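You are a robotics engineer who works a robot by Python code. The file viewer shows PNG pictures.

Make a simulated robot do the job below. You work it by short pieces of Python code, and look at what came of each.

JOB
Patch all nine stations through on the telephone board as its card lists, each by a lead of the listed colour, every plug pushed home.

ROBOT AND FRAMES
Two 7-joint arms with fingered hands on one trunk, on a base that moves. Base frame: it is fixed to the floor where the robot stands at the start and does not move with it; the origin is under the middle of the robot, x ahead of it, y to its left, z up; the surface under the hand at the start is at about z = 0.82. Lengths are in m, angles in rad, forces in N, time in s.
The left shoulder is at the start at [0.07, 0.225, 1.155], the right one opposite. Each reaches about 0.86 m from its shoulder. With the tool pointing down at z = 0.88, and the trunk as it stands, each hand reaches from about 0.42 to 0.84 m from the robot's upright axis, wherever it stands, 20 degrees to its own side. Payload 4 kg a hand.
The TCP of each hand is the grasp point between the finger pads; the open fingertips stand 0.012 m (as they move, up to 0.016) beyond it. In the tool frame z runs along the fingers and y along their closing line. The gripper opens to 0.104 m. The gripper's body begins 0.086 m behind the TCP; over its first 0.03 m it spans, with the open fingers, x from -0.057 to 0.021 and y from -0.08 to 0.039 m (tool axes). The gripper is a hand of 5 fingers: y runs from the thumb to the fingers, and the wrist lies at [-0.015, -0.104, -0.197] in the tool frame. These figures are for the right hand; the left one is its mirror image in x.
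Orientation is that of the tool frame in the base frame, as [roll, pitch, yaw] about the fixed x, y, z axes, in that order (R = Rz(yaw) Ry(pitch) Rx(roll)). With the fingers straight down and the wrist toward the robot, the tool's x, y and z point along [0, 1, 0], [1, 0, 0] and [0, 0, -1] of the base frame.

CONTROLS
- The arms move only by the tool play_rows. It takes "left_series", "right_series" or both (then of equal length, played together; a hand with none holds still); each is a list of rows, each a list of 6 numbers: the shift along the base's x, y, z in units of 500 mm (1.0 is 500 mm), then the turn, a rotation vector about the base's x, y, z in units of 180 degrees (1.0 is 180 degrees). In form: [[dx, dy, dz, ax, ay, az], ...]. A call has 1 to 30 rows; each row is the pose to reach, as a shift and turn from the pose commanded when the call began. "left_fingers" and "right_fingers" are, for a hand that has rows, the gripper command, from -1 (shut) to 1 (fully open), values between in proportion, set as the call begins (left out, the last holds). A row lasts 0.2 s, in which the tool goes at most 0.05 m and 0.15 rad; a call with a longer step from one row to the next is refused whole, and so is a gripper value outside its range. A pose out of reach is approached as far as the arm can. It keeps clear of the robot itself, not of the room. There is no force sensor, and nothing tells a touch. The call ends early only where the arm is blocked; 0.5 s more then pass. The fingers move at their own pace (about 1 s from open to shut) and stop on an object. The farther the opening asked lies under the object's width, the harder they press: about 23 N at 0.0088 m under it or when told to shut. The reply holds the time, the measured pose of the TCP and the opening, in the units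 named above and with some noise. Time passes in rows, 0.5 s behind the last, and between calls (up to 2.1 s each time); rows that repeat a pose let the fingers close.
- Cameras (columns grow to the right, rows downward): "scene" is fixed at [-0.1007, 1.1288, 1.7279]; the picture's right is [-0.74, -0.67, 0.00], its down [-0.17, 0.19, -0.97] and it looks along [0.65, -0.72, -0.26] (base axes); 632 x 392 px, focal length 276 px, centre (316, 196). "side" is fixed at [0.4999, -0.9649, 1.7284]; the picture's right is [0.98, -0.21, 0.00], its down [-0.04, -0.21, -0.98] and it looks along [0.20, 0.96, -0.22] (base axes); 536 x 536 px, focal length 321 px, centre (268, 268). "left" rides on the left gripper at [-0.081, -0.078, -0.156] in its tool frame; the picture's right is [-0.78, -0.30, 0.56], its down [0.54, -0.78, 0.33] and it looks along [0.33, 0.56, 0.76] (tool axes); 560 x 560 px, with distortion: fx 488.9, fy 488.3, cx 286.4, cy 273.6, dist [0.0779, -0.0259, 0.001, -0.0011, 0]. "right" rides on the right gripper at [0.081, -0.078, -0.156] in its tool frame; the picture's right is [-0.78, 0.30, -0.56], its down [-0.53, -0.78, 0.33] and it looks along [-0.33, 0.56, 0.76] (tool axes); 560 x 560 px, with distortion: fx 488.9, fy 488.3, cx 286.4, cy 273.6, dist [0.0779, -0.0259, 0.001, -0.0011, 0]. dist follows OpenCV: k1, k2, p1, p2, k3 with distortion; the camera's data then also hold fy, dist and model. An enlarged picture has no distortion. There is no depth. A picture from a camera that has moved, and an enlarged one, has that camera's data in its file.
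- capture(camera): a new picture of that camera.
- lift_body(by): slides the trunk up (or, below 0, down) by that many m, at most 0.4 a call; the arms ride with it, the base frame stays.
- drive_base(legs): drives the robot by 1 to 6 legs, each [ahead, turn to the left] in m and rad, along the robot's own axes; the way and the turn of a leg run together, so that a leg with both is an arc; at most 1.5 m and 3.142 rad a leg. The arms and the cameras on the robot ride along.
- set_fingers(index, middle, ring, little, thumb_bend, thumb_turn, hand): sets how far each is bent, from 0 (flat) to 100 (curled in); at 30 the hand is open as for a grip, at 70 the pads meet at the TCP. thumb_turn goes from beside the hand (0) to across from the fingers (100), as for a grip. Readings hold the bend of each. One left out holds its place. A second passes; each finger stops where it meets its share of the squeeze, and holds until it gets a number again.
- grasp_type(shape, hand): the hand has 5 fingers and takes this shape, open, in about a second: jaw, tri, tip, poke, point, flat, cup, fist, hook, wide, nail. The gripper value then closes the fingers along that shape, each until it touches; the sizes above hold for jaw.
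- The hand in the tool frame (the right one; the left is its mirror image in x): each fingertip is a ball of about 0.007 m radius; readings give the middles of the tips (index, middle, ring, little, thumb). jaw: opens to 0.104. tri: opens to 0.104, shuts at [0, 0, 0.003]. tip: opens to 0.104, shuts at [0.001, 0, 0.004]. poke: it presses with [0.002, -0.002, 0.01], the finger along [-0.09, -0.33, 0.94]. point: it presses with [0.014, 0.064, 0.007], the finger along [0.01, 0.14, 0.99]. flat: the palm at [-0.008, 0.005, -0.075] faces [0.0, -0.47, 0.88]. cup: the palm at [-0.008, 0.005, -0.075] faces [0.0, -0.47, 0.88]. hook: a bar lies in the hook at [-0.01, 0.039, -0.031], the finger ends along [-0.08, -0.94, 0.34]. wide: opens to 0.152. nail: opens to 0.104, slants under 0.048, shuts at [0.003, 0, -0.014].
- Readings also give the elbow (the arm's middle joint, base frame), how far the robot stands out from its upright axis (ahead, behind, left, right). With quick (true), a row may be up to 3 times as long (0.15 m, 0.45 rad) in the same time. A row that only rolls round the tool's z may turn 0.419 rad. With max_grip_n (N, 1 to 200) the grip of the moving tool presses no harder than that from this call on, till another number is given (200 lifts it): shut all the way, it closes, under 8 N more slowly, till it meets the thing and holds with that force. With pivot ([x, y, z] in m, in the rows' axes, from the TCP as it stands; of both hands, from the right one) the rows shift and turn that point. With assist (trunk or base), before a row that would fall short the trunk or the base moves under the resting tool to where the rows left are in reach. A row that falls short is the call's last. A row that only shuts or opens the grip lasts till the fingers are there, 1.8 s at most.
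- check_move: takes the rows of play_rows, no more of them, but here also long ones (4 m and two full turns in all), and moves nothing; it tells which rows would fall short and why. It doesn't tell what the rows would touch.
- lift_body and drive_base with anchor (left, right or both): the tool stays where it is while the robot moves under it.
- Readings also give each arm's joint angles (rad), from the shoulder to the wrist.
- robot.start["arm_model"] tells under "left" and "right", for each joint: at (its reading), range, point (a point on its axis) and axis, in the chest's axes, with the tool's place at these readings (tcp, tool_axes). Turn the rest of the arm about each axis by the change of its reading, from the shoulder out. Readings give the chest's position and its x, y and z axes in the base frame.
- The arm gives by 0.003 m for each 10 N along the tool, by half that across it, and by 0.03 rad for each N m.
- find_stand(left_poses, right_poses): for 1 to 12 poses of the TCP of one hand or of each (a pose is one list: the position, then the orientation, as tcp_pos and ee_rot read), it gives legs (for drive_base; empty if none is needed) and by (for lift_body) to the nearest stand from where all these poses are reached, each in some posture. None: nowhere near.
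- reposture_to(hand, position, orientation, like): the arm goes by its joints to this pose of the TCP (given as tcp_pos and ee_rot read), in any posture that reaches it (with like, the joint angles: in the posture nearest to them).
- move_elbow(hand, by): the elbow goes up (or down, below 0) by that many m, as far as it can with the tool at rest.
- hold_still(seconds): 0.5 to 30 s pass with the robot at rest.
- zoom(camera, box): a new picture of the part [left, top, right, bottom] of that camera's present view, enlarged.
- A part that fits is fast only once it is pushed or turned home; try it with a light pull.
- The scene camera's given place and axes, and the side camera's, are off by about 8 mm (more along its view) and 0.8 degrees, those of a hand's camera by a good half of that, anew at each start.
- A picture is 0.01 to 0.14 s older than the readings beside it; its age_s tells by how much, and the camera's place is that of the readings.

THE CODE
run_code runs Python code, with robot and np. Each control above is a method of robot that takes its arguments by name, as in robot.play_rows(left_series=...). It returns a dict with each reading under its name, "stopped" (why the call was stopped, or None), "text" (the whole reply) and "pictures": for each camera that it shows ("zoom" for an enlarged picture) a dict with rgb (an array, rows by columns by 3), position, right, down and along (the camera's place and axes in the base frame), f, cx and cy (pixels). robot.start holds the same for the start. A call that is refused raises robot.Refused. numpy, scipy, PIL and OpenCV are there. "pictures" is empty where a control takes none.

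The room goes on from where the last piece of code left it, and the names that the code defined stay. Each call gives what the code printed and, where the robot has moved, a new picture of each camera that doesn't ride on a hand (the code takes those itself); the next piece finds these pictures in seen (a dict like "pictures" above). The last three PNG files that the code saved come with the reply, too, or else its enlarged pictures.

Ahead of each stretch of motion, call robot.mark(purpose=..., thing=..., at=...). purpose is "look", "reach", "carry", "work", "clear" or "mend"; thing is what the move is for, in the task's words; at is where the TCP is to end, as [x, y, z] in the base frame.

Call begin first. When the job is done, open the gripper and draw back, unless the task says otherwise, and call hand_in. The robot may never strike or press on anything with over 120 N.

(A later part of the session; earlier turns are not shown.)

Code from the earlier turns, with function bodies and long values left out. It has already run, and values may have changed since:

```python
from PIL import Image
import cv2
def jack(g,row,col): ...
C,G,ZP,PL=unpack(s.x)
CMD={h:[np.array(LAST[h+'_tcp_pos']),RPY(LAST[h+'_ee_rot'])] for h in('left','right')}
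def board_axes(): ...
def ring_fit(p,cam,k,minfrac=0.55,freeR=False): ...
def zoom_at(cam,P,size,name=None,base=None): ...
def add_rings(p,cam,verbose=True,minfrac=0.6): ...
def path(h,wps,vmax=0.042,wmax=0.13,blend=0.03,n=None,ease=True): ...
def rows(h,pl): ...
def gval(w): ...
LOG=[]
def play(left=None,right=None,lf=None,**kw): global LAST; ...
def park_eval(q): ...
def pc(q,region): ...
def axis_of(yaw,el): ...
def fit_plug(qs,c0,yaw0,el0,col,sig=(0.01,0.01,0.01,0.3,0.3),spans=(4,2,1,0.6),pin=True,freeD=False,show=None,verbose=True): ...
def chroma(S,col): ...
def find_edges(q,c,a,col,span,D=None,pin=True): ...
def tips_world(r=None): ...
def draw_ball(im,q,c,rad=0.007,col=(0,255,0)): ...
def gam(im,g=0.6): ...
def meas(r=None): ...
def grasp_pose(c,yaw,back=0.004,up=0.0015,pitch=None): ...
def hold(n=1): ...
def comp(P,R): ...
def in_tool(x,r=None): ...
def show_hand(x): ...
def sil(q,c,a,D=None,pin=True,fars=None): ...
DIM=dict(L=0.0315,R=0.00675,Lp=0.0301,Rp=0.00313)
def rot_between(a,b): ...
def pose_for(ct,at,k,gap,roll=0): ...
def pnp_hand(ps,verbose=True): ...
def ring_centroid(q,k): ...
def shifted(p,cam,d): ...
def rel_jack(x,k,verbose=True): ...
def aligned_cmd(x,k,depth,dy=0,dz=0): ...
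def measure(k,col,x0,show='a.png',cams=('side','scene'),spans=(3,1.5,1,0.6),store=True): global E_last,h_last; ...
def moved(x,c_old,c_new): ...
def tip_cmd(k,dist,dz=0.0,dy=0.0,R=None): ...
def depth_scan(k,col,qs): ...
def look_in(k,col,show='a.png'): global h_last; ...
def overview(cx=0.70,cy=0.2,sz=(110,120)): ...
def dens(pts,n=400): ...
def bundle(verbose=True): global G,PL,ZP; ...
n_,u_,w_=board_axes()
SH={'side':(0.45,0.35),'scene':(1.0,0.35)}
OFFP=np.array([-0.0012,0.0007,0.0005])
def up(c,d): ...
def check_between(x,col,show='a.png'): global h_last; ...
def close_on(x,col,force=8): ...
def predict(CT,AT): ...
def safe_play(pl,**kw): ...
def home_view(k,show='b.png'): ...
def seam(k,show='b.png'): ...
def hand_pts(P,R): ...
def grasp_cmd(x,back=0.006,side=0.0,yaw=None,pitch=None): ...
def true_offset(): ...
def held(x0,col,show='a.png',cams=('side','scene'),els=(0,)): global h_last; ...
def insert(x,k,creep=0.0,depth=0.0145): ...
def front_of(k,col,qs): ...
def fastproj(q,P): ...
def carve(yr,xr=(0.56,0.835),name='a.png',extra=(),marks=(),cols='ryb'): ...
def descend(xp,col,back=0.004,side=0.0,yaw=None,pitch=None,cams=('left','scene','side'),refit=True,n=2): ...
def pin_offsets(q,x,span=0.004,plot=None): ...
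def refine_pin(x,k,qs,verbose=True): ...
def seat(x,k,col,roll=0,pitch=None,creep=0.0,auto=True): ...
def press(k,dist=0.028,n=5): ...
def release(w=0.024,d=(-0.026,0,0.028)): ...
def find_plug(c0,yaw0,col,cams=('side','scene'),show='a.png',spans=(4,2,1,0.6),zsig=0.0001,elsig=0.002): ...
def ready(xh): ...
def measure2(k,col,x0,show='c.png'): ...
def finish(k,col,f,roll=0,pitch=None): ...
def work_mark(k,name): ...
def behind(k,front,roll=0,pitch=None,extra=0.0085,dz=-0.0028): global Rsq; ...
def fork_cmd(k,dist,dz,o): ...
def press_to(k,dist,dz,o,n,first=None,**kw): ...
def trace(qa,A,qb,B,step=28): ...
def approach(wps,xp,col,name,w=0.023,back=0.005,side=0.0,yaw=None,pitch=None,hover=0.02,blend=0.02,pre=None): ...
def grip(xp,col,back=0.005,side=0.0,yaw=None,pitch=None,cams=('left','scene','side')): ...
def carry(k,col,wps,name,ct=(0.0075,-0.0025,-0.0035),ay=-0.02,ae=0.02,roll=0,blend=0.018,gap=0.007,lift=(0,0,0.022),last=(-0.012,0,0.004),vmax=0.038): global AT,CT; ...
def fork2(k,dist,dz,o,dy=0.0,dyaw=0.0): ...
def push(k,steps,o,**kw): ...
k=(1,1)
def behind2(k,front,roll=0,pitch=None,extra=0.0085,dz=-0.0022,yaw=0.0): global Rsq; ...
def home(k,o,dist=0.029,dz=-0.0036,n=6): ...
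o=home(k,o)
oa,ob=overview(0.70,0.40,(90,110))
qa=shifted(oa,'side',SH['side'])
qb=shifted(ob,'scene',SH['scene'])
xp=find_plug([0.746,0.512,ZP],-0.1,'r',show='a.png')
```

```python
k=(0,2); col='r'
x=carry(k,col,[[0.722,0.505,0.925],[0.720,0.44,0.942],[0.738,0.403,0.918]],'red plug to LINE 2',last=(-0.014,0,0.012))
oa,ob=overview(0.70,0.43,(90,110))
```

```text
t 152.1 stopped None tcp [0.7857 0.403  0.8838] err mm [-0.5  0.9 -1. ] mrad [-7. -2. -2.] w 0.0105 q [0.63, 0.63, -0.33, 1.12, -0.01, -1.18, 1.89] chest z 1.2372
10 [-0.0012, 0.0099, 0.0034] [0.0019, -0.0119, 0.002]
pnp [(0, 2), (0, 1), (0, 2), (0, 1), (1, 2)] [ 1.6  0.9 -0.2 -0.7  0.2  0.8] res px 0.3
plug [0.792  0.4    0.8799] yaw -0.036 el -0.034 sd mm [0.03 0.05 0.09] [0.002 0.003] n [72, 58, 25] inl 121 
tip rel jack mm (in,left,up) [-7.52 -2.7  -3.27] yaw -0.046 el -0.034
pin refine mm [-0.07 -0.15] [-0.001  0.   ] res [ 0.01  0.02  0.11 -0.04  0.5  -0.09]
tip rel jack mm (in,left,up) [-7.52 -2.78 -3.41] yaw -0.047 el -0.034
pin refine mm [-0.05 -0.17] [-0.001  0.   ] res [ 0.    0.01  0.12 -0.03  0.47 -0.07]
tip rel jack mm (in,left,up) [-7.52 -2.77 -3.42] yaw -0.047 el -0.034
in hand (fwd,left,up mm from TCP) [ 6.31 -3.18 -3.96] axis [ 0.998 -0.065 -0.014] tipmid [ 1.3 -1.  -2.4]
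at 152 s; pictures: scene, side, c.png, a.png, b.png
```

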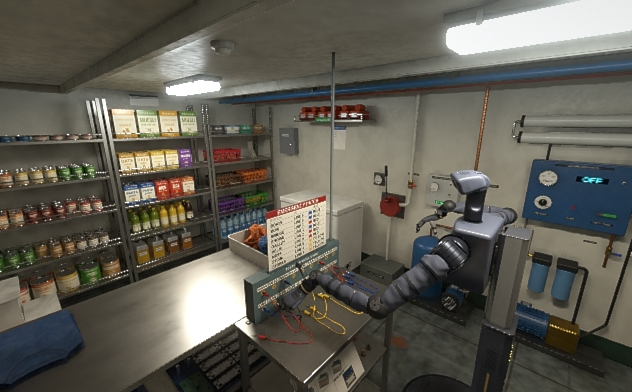

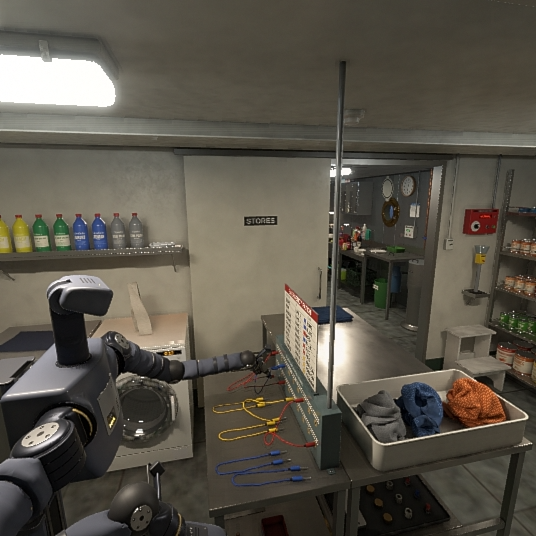

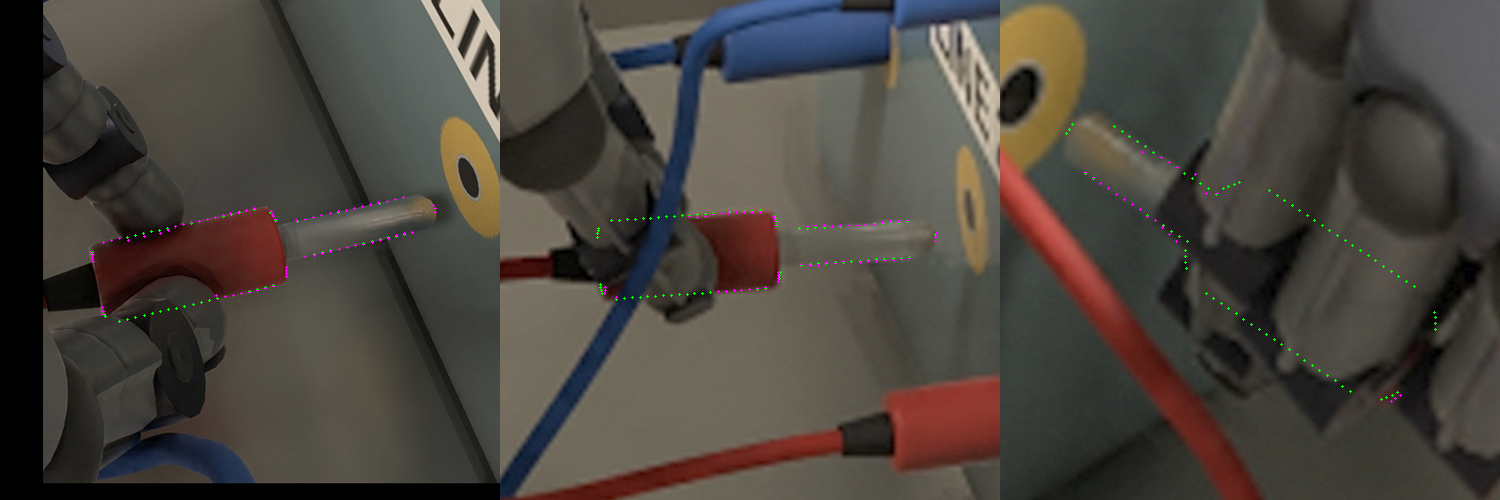

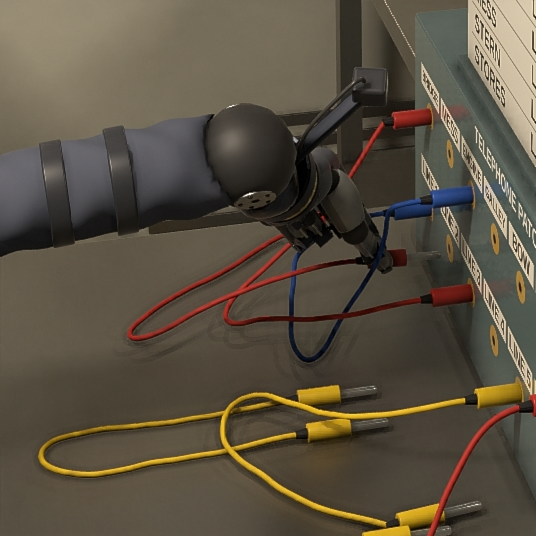

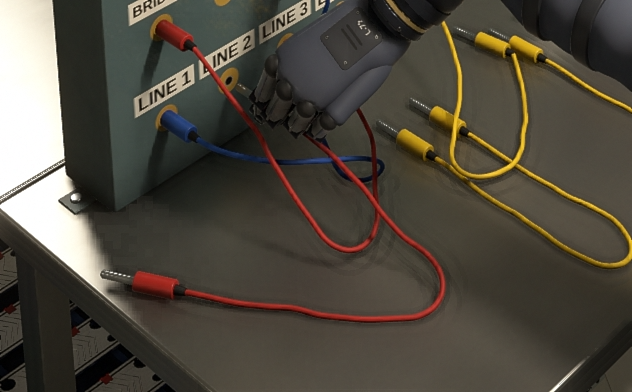

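```python
work_mark(k,'red plug into LINE 2')
insert(x,k)
qs=look_in(k,col); f=front_of(k,col,qs); print(f)
```

```text
t 153.5 stopped None tcp [0.8056 0.4048 0.885 ] err mm [-2.2  2.2 -1.4] mrad [3. 2. 1.] w 0.0105 q [0.72, 0.58, -0.37, 1.0, -0.07, -1.14, 1.96] chest z 1.2348
left [(np.float64(50.0), np.float64(17.5)), (np.float64(4.0), np.float64(-0.0))]; side [(np.float64(74.2), np.float64(61.0)), (np.float64(52.0), np.float64(46.0)), (np.float64(33.0), np.float64(19.0)), (np.float64(3.2), np.float64(-0.0))]; scene [(np.float64(13.0), np.float64(-0.0))]; 
0.01774999999999996
at 154 s; pictures: scene, side, a.png
```

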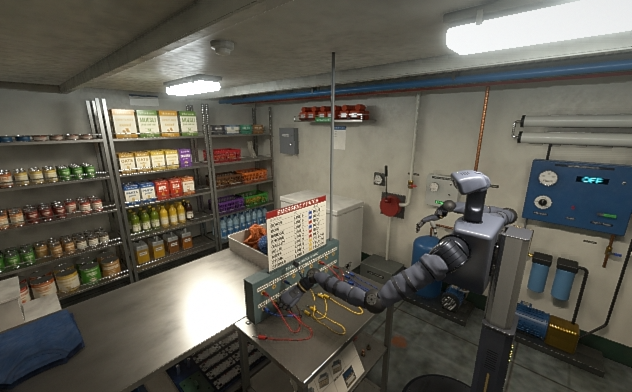

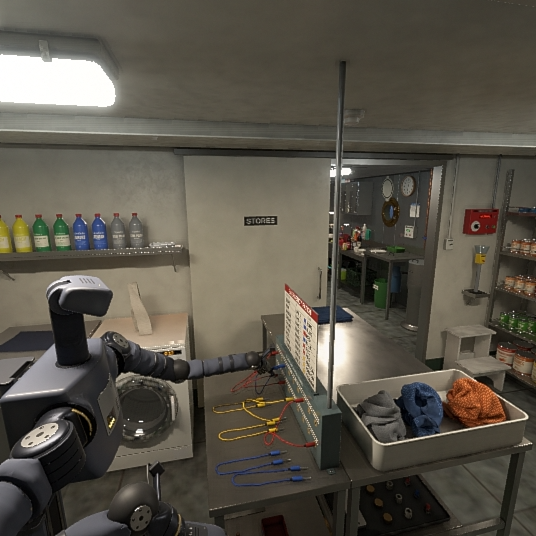

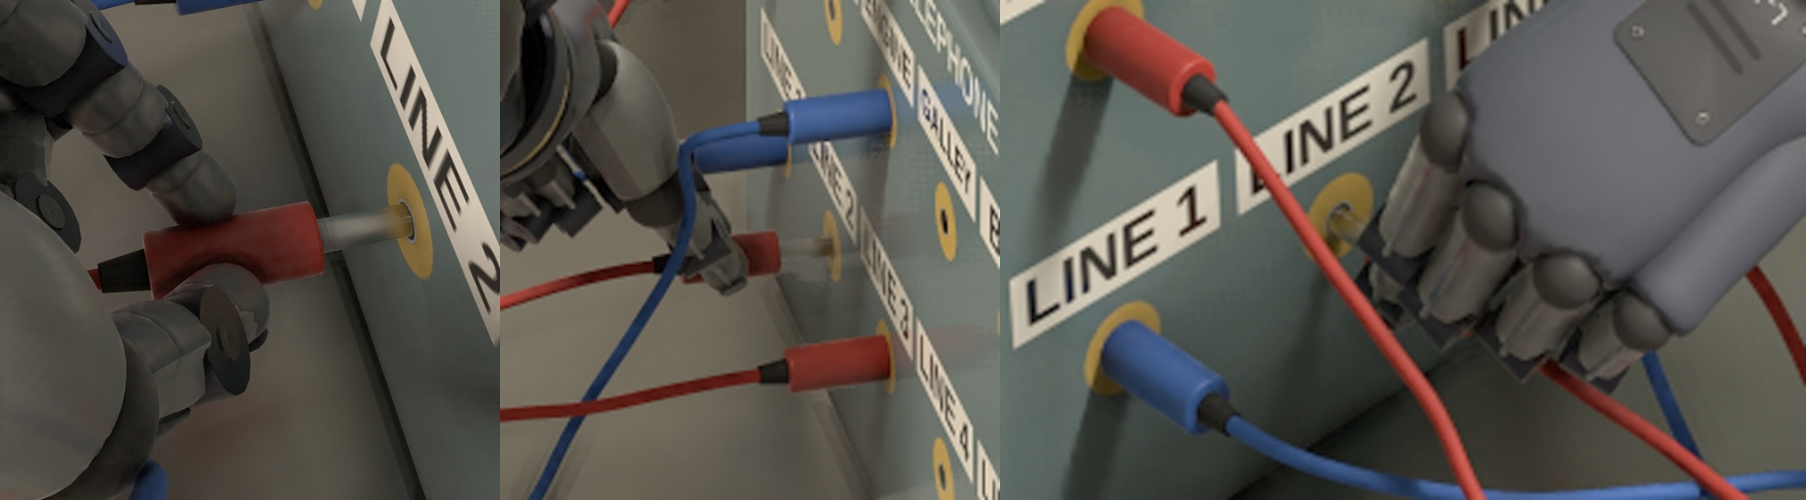

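```python
def stage1(k,o,f,dyk=1.0):
    o=0.5*(np.clip(o,-0.003,0.003)+OFFP)
    st=[(0.053,-0.0026,-0.0008*dyk,0),(0.047,-0.003,-0.0016*dyk,0),(0.042,-0.0033,-0.0022*dyk,0),(0.0375,-0.0035,-0.0025*dyk,0)]
    pl=hold(1)+[fork2(k,d,dz,o,dy,dw) for d,dz,dy,dw in st]
    r=play(left=pl,lf=gval(0.002),max_grip_n=23); d=np.array(r['left_tcp_pos'])-CMD['left'][0]-o; t=tips_world()[[0,4]]-jack(G,*k)
    print('defl',np.round(d*1000,1),'tips',np.round(t*1000,1).tolist()); return o,d,t
o,mid=behind2(k,f)
assert abs(mid[1])<0.0025 and abs(mid[2]+0.002)<0.003 and -mid[0]>f+0.038
o,d,t=stage1(k,o,f)
qs=look_in(k,col); print(front_of(k,col,qs)); seam(k,'c.png')
```

```text
t 155.1 stopped None tcp [0.7863 0.4014 0.8824] err mm [0.3 0.8 0.9] mrad [ 1. -1.  1.] w 0.0186 q [0.62, 0.64, -0.35, 1.13, -0.0, -1.14, 1.91] chest z 1.2351
pnp [(0, 1), (0, 2), (0, 1), (1, 2)] [ 2.7 -0.3  0.1 -0.4  0.6  0.3] res px 0.2
offset [-0.1  1.1  0.5] OFFP [-1.2  0.7  0.5] true tip mid [-57.1   0.4  -2.2]
t 158.3 stopped None tcp [0.7895 0.4031 0.8835] err mm [-16.7   5.    3.3] mrad [ 2. 12. 17.] w 0.0002 q [0.67, 0.61, -0.36, 1.05, -0.02, -1.14, 1.9] chest z 1.2344
defl [-16.1   4.1   2.8] tips [[-52.2, 9.0, -0.6], [-57.4, -3.4, -2.6]]
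left [(np.float64(60.2), np.float64(54.7)), (np.float64(51.5), np.float64(19.0)), (np.float64(6.0), np.float64(-0.0))]; side [(np.float64(74.2), np.float64(71.0)), (np.float64(51.7), np.float64(18.7)), (np.float64(3.2), np.float64(-0.0))]; scene [(np.float64(36.2), np.float64(17.5)), (np.float64(13.7), np.float64(-0.0))]; 
0.01924999999999996
px/mm 15.5
at 158 s; pictures: scene, side, a.png, c.png
```

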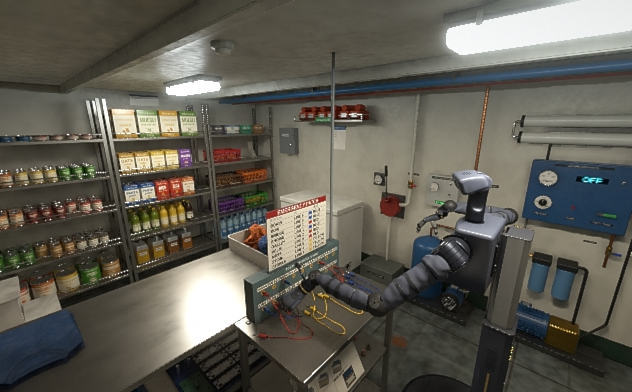

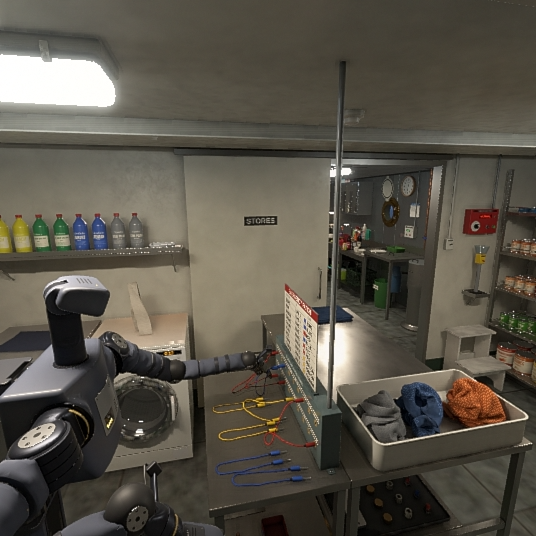

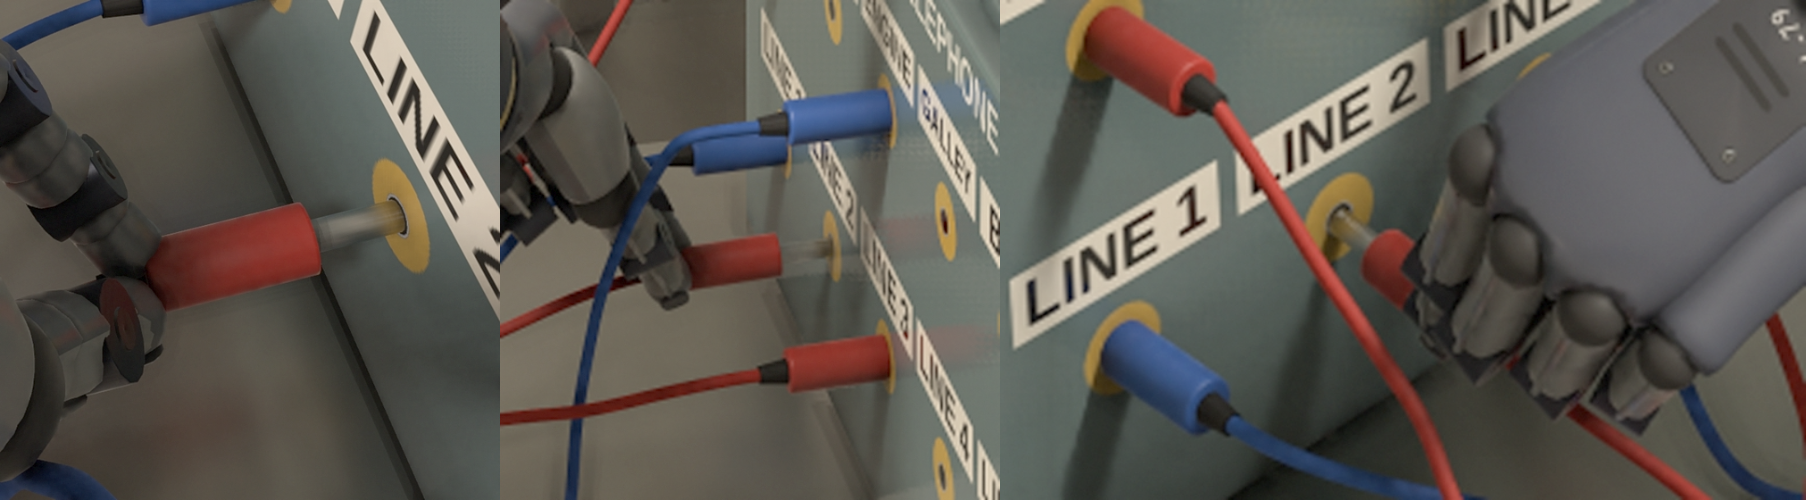

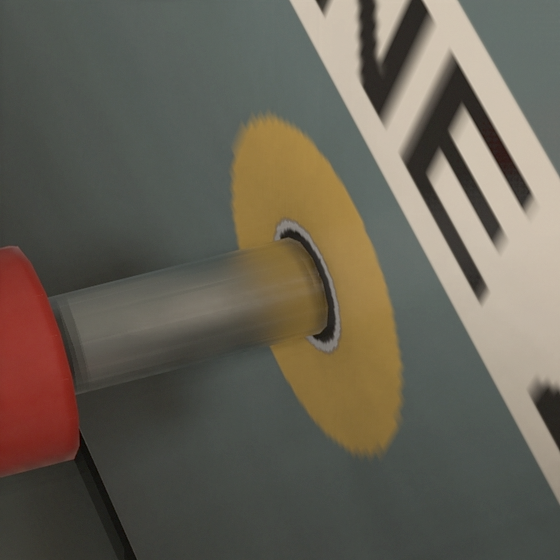

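```python
print(DIM)
def tilt(k,col,f,show='c.png'):
    J=jack(G,*k); x=np.r_[J-(f+0.016)*n_,G[3],0]
    x=measure(k,col,x,show=None,spans=(2,1.2,0.8,0.6)); x=fit_plug(QS,x[:3],x[3],x[4],col,spans=(0.8,0.6),show=show,verbose=False)
    a=axis_of(*x[3:5]); n,u,w=board_axes()
    for nm,s in (('rear',-0.016),('front',0.016),('mouth',0.016+f)):
        p=x[:3]+s*a-J; print(nm,np.round([p@n*1000,p@u*1000,p@w*1000],2),end='; ')
    print(); return x
xt=tilt(k,col,0.019)
p=zoom_at('left',jack(G,*k)-0.053*n_,130); p2=zoom_at('side',jack(G,*k)-0.053*n_,18,None,robot.start['pictures']['side'])
Image.fromarray(np.hstack([gam(p['rgb'],0.55),cv2.resize(gam(p2['rgb'],0.55),(560,560))])).save('b.png')
```

```text
{'L': 0.0315, 'R': 0.00675, 'Lp': 0.0301, 'Rp': 0.00313}
pnp [(0, 2), (0, 1), (0, 2), (0, 1), (1, 2)] [ 0.4  2.5 -1.4 -0.4 -0.2 -0. ] res px 0.3
plug [0.812  0.4027 0.8792] yaw -0.040 el 0.059 sd mm [0.04 0.04 0.06] [0.002 0.003] n [71, 77, 38] inl 122 
tip rel jack mm (in,left,up) [12.38 -0.36  0.36] yaw -0.050 el 0.059
rear [-49.43   2.72  -3.33]; front [-17.53   1.13  -1.43]; mouth [ 1.41  0.19 -0.3 ];
at 158 s; pictures: c.png, b.png
```

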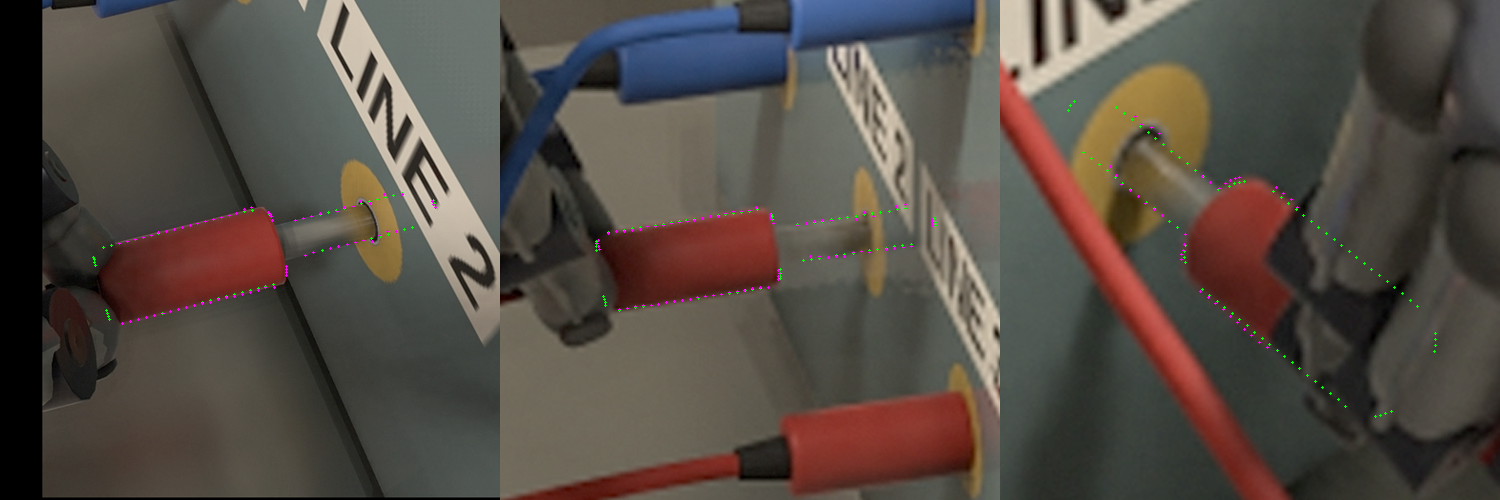

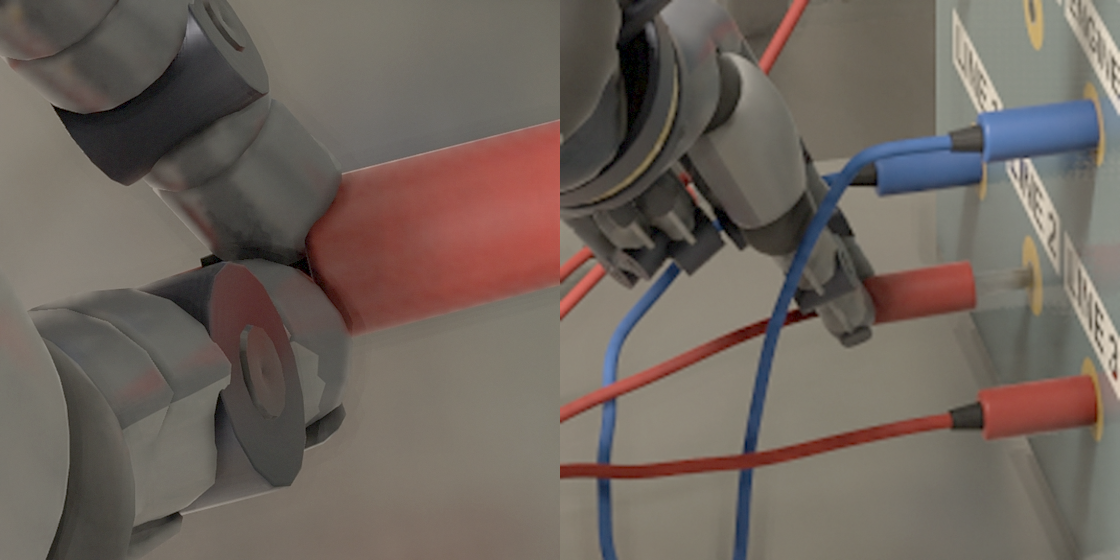

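```python
robot.mark(purpose='mend',thing='red plug canted in LINE 2',at=(jack(G,*k)+[-0.05,0,0.002]).tolist())
r=push(k,[(0.044,-0.002,-0.0035,0),(0.046,-0.0008,-0.004,0)],o)
f=front_of(k,col,look_in(k,col)); print(f); xt=tilt(k,col,f or 0.012)
```

```text
t 159.2 stopped None tcp [0.7961 0.3983 0.8844] err mm [-1.6  1.8  1.5] mrad [-1. -1.  6.] w 0.0002 q [0.65, 0.62, -0.35, 1.09, -0.02, -1.14, 1.9] chest z 1.2357
defl [-1.   0.9  1. ] tips [[-46.1, 5.3, -0.3], [-48.5, -8.3, -0.9]]
left [(np.float64(53.5), np.float64(48.2)), (np.float64(44.0), np.float64(11.7)), (np.float64(5.7), np.float64(-0.0))]; side [(np.float64(71.2), np.float64(64.2)), (np.float64(44.2), np.float64(11.5)), (np.float64(3.2), np.float64(-0.0))]; scene [(np.float64(71.2), np.float64(68.5)), (np.float64(33.7), np.float64(-0.0))]; 
0.011874999999999955
pnp [(0, 2), (0, 1), (0, 1), (1, 2)] [-0.   0.1 -0.4 -0.  -0.2 -1. ] res px 0.2
plug [0.8186 0.4008 0.8806] yaw 0.012 el 0.030 sd mm [0.03 0.03 0.05] [0.002 0.003] n [62, 76, 48] inl 129 
tip rel jack mm (in,left,up) [19.13  0.1   0.3 ] yaw 0.002 el 0.030
rear [-42.85  -0.04  -1.52]; front [-10.86   0.04  -0.6 ]; mouth [ 1.01  0.07 -0.25];
at 159 s; pictures: scene, side, a.png, c.png
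```

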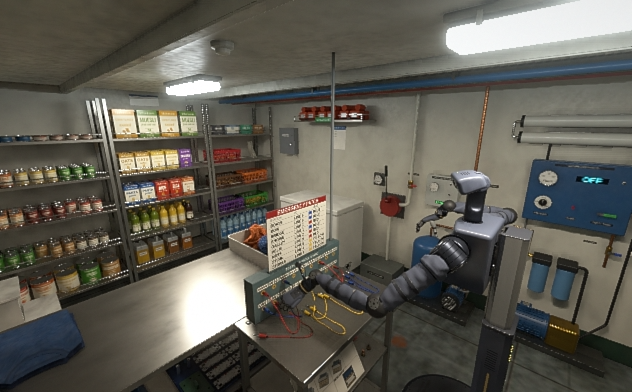

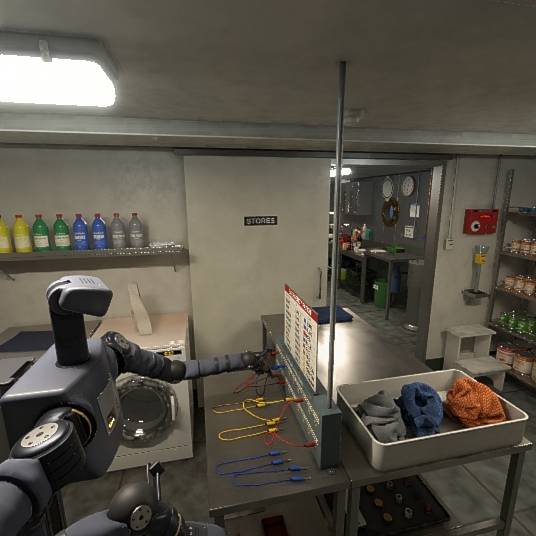

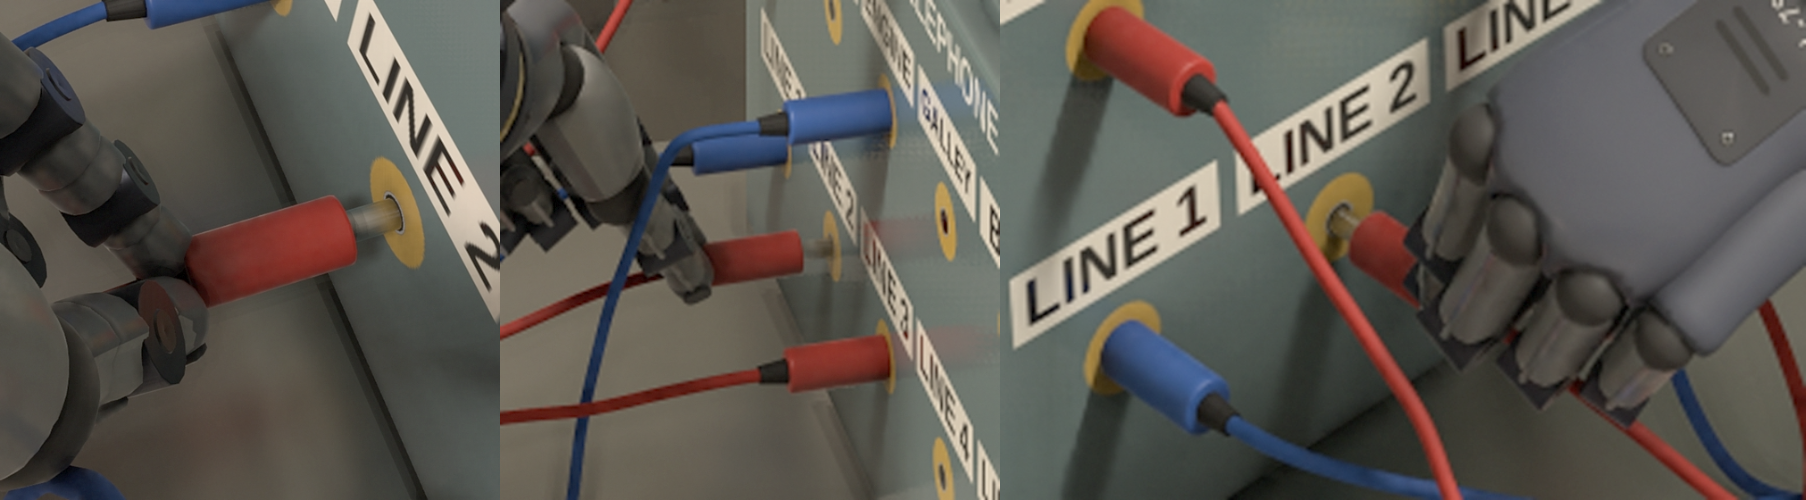

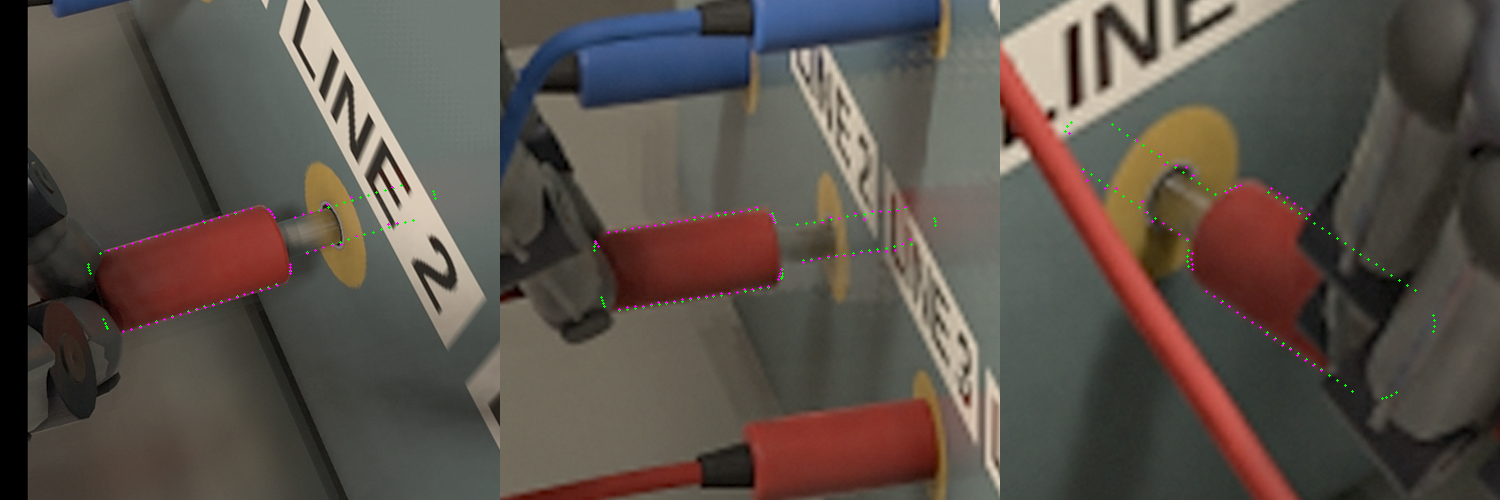

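```python
work_mark(k,'red plug home in LINE 2')
r=push(k,[(0.042,-0.001,-0.0045,0),(0.0365,-0.0012,-0.0048,0)],o)
qs=look_in(k,col); f=-( (tips_world()[0]-jack(G,*k))@n_)-0.035; xt=tilt(k,col,f)
```

```text
t 160.1 stopped None tcp [0.7961 0.4011 0.8842] err mm [-11.1   5.3   1.7] mrad [ 1.  4. 12.] w 0.0002 q [0.68, 0.6, -0.36, 1.05, -0.03, -1.13, 1.9] chest z 1.2366
defl [-10.5   4.4   1.2] tips [[-46.0, 7.7, -0.3], [-49.0, -6.8, -1.3]]
left [(np.float64(52.2), np.float64(47.0)), (np.float64(43.2), np.float64(11.0)), (np.float64(6.0), np.float64(-0.0))]; side [(np.float64(67.2), np.float64(61.7)), (np.float64(43.0), np.float64(10.5)), (np.float64(3.0), np.float64(-0.0))]; scene [(np.float64(67.7), np.float64(65.7)), (np.float64(30.0), np.float64(-0.0))]; 
pnp [(0, 2), (0, 1), (0, 2), (0, 1), (1, 2)] [ 2.7  2.9 -0.3 -0.1 -0.2  0.1] res px 0.3
plug [0.8197 0.4011 0.8809] yaw 0.004 el 0.020 sd mm [0.03 0.03 0.06] [0.002 0.003] n [64, 72, 36] inl 113 
tip rel jack mm (in,left,up) [20.24  0.03  0.17] yaw -0.006 el 0.020
rear [-41.75   0.4   -1.07]; front [-9.76  0.16 -0.38]; mouth [ 1.19  0.08 -0.14];
at 160 s; pictures: scene, side, a.png, c.png
```

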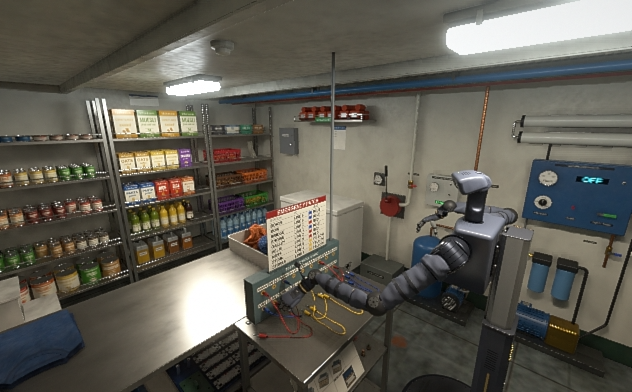

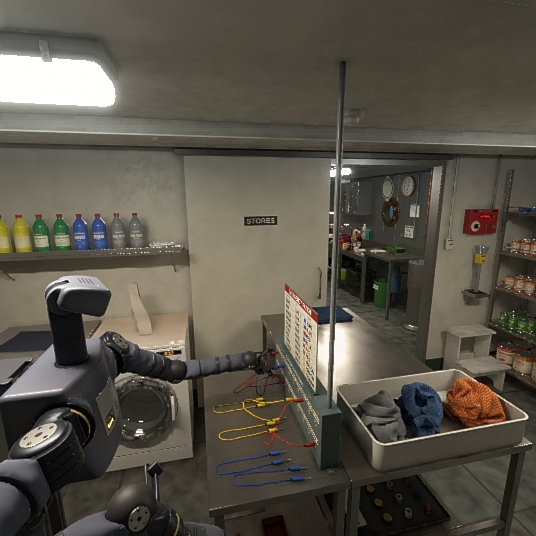

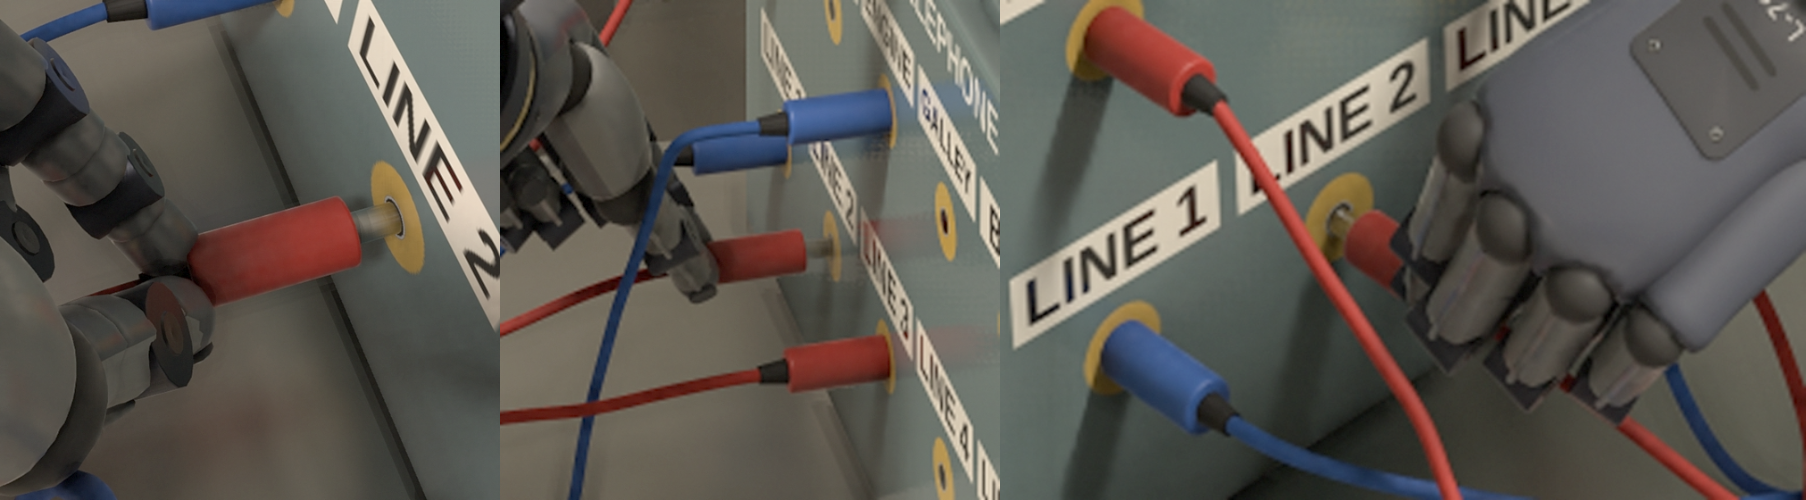

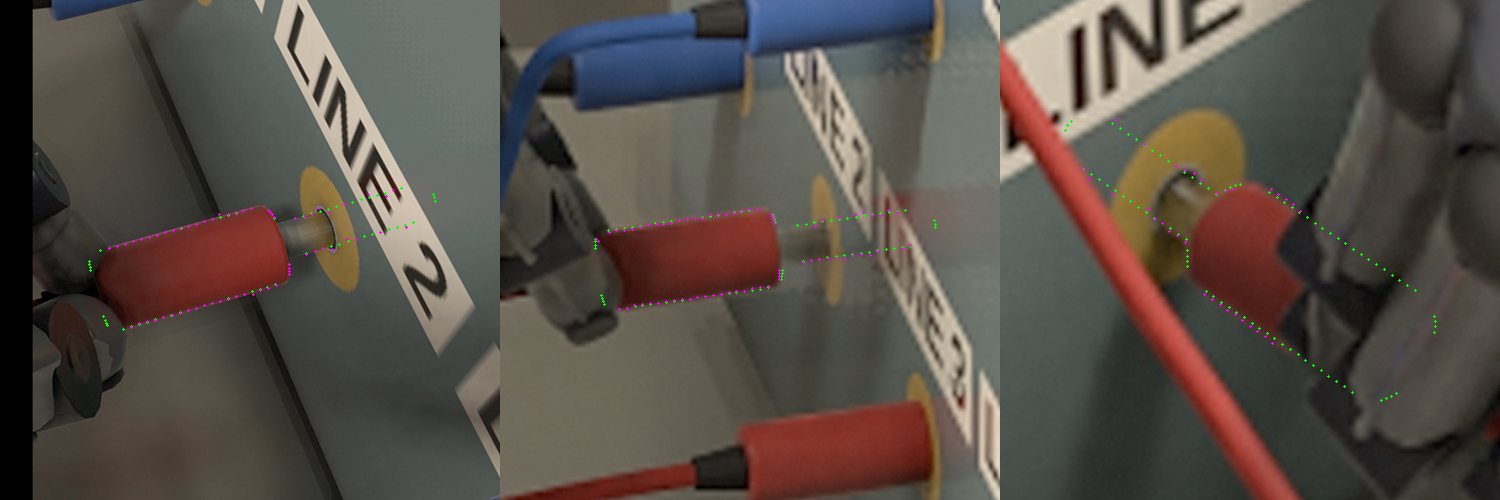

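```python
def chest(r): return np.array(r['chest position']),np.array(r['chest axes'])
for r in LOG[-19:]:
    c,A=chest(r); P=np.array(r['left_tcp_pos'])
    print(r['time_s'],r['robot x, y, heading'],c,np.round(A[0],4),'tcp',P,'q',np.round(r['left_joint angles'],3).tolist())
```

```text
132.9 [0.1123, -0.1406, 0.005] [ 0.1127 -0.1412  1.2348] [1.     0.0073 0.0002] tcp [0.6897 0.4765 0.8324] q [0.548, 0.616, -0.272, 1.035, -0.194, -1.421, 2.346]
133.6 [0.1123, -0.1406, 0.005] [ 0.1126 -0.1413  1.2347] [1.     0.0072 0.0002] tcp [0.6886 0.476  0.8316] q [0.548, 0.614, -0.272, 1.037, -0.192, -1.422, 2.346]
136.1 [0.1122, -0.1406, 0.005] [ 0.1129 -0.1406  1.2349] [1.     0.0074 0.    ] tcp [0.7864 0.4683 0.9681] q [0.77, 0.742, -0.295, 1.089, 0.122, -1.218, 1.712]
137.8 [0.1122, -0.1406, 0.005] [ 0.1125 -0.1408  1.2349] [1.     0.0076 0.0003] tcp [0.8043 0.4681 0.9732] q [0.831, 0.703, -0.305, 0.997, 0.087, -1.161, 1.724]
139.5 [0.1122, -0.1406, 0.005] [ 0.1128 -0.1404  1.2362] [1.     0.0073 0.    ] tcp [0.784  0.4667 0.9676] q [0.737, 0.766, -0.3, 1.119, 0.15, -1.183, 1.731]
141.8 [0.1119, -0.1406, 0.007] [ 0.1067 -0.1416  1.2362] [0.9999 0.0092 0.0063] tcp [0.7965 0.4707 0.9693] q [0.841, 0.707, -0.33, 0.965, 0.108, -1.155, 1.703]
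142.7 [0.1125, -0.1406, 0.003] [ 0.1099 -0.1415  1.2361] [1.     0.006  0.0025] tcp [0.8015 0.4684 0.9695] q [0.82, 0.716, -0.321, 0.997, 0.112, -1.152, 1.71]
143.7 [0.1122, -0.1406, 0.007] [ 0.111  -0.1403  1.2362] [1.     0.008  0.0031] tcp [0.8065 0.4674 0.9688] q [0.852, 0.696, -0.33, 0.951, 0.098, -1.138, 1.705]
144.0 [0.1122, -0.1406, 0.005] [ 0.1108 -0.1405  1.2362] [1.     0.0077 0.0033] tcp [0.8064 0.4687 0.9688] q [0.859, 0.693, -0.332, 0.942, 0.096, -1.136, 1.703]
145.1 [0.1122, -0.1406, 0.005] [ 0.1134 -0.1402  1.2365] [ 1.      0.0066 -0.0004] tcp [0.7833 0.4724 0.9786] q [0.75, 0.768, -0.278, 1.124, 0.154, -1.204, 1.7]
147.1 [0.1122, -0.1406, 0.005] [ 0.1131 -0.1406  1.2361] [ 1.      0.0073 -0.0002] tcp [0.74   0.5104 0.849 ] q [0.529, 0.778, -0.23, 0.946, 0.202, -0.812, 1.676]
147.9 [0.1123, -0.1406, 0.005] [ 0.1131 -0.1406  1.2361] [ 1.      0.0073 -0.0001] tcp [0.737  0.5148 0.8328] q [0.531, 0.761, -0.232, 0.89, 0.187, -0.759, 1.677]
149.4 [0.1123, -0.1406, 0.005] [ 0.1131 -0.1406  1.2361] [ 1.      0.0073 -0.0001] tcp [0.7372 0.5145 0.833 ] q [0.531, 0.761, -0.232, 0.89, 0.187, -0.761, 1.677]
152.1 [0.1122, -0.1406, 0.005] [ 0.1136 -0.1414  1.2372] [1.     0.0074 0.    ] tcp [0.7857 0.403  0.8838] q [0.634, 0.628, -0.332, 1.124, -0.009, -1.175, 1.894]
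153.5 [0.1122, -0.1406, 0.005] [ 0.1115 -0.1405  1.2348] [1.     0.0077 0.0008] tcp [0.8056 0.4048 0.885 ] q [0.719, 0.583, -0.374, 1.002, -0.066, -1.145, 1.965]
155.1 [0.1123, -0.1406, 0.005] [ 0.1135 -0.1408  1.2351] [ 1.      0.0072 -0.0002] tcp [0.7863 0.4014 0.8824] q [0.621, 0.642, -0.346, 1.134, -0.002, -1.145, 1.911]
158.3 [0.112, -0.1406, 0.007] [ 0.1075 -0.1409  1.2344] [0.9999 0.0092 0.005 ] tcp [0.7895 0.4031 0.8835] q [0.674, 0.609, -0.358, 1.054, -0.024, -1.14, 1.904]
159.2 [0.1125, -0.1406, 0.003] [ 0.1122 -0.1406  1.2357] [1.     0.0057 0.0007] tcp [0.7961 0.3983 0.8844] q [0.654, 0.62, -0.347, 1.094, -0.017, -1.141, 1.904]
160.1 [0.112, -0.1406, 0.007] [ 0.1089 -0.1411  1.2366] [1.     0.0087 0.003 ] tcp [0.7961 0.4011 0.8842] q [0.684, 0.602, -0.356, 1.047, -0.03, -1.133, 1.899]
at 160 s; pictures: none, as the robot has not moved
```

```python
r=push(k,[(0.033,-0.0012,-0.0052,0),(0.0295,-0.0014,-0.0052,0)],o)
home_view(k,'b.png'); seam(k,'c.png')
```

```text
t 161.0 stopped None tcp [0.8058 0.399  0.885 ] err mm [-8.4  3.5  2.7] mrad [ 3.  2. 10.] w 0.0002 q [0.71, 0.58, -0.36, 1.0, -0.04, -1.11, 1.9] chest z 1.2351
defl [-7.8  2.6  2.2] tips [[-36.6, 7.0, 1.2], [-40.3, -7.9, 0.2]]
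px/mm 15.5
at 161 s; pictures: scene, side, b.png, c.png
```

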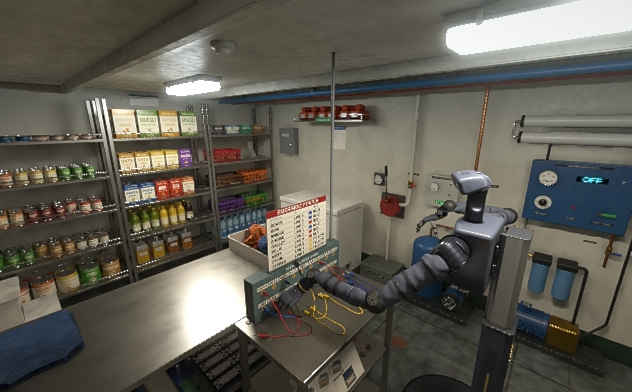

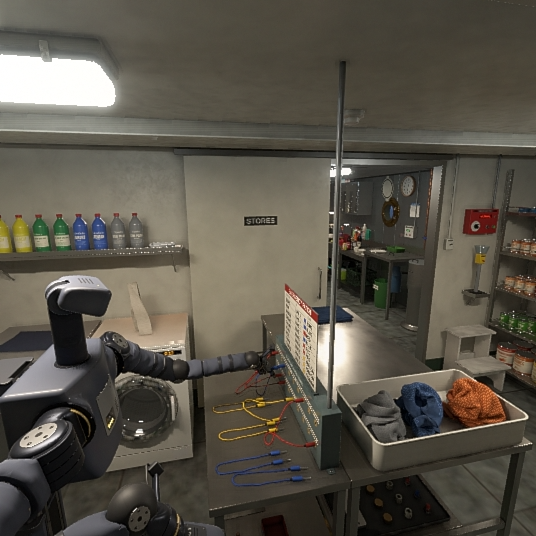

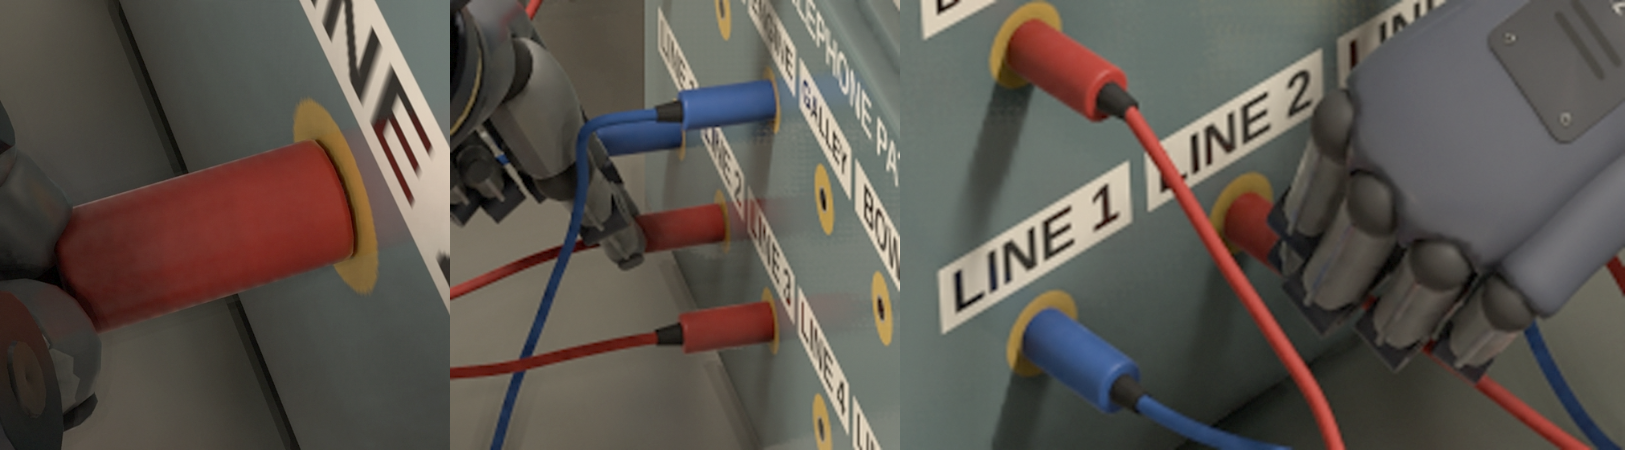

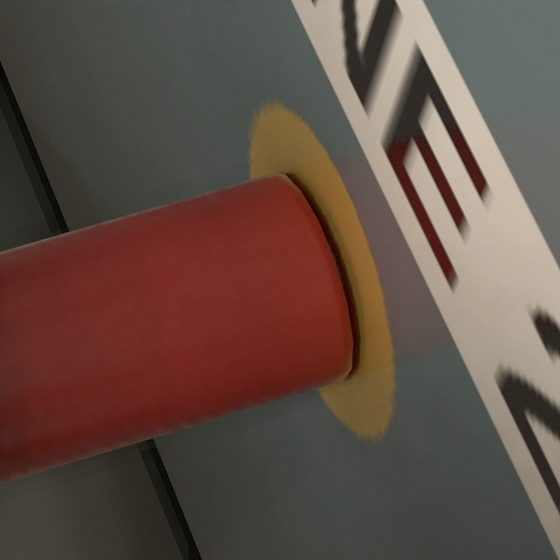

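```python
r=push(k,[(0.0272,-0.0016,-0.0052,0)],o)
seam(k,'c.png')
oa,ob=overview(0.70,0.30,(100,120))
```

```text
t 161.5 stopped None tcp [0.8078 0.4008 0.8846] err mm [-8.7  5.3  2.5] mrad [ 2.  3. 10.] w 0.0002 q [0.72, 0.58, -0.36, 0.99, -0.04, -1.11, 1.89] chest z 1.2349
defl [-8.1  4.4  2. ] tips [[-35.2, 7.2, 0.9], [-38.3, -6.1, -0.2]]
px/mm 15.3
at 162 s; pictures: scene, side, c.png, a.png, b.png
```

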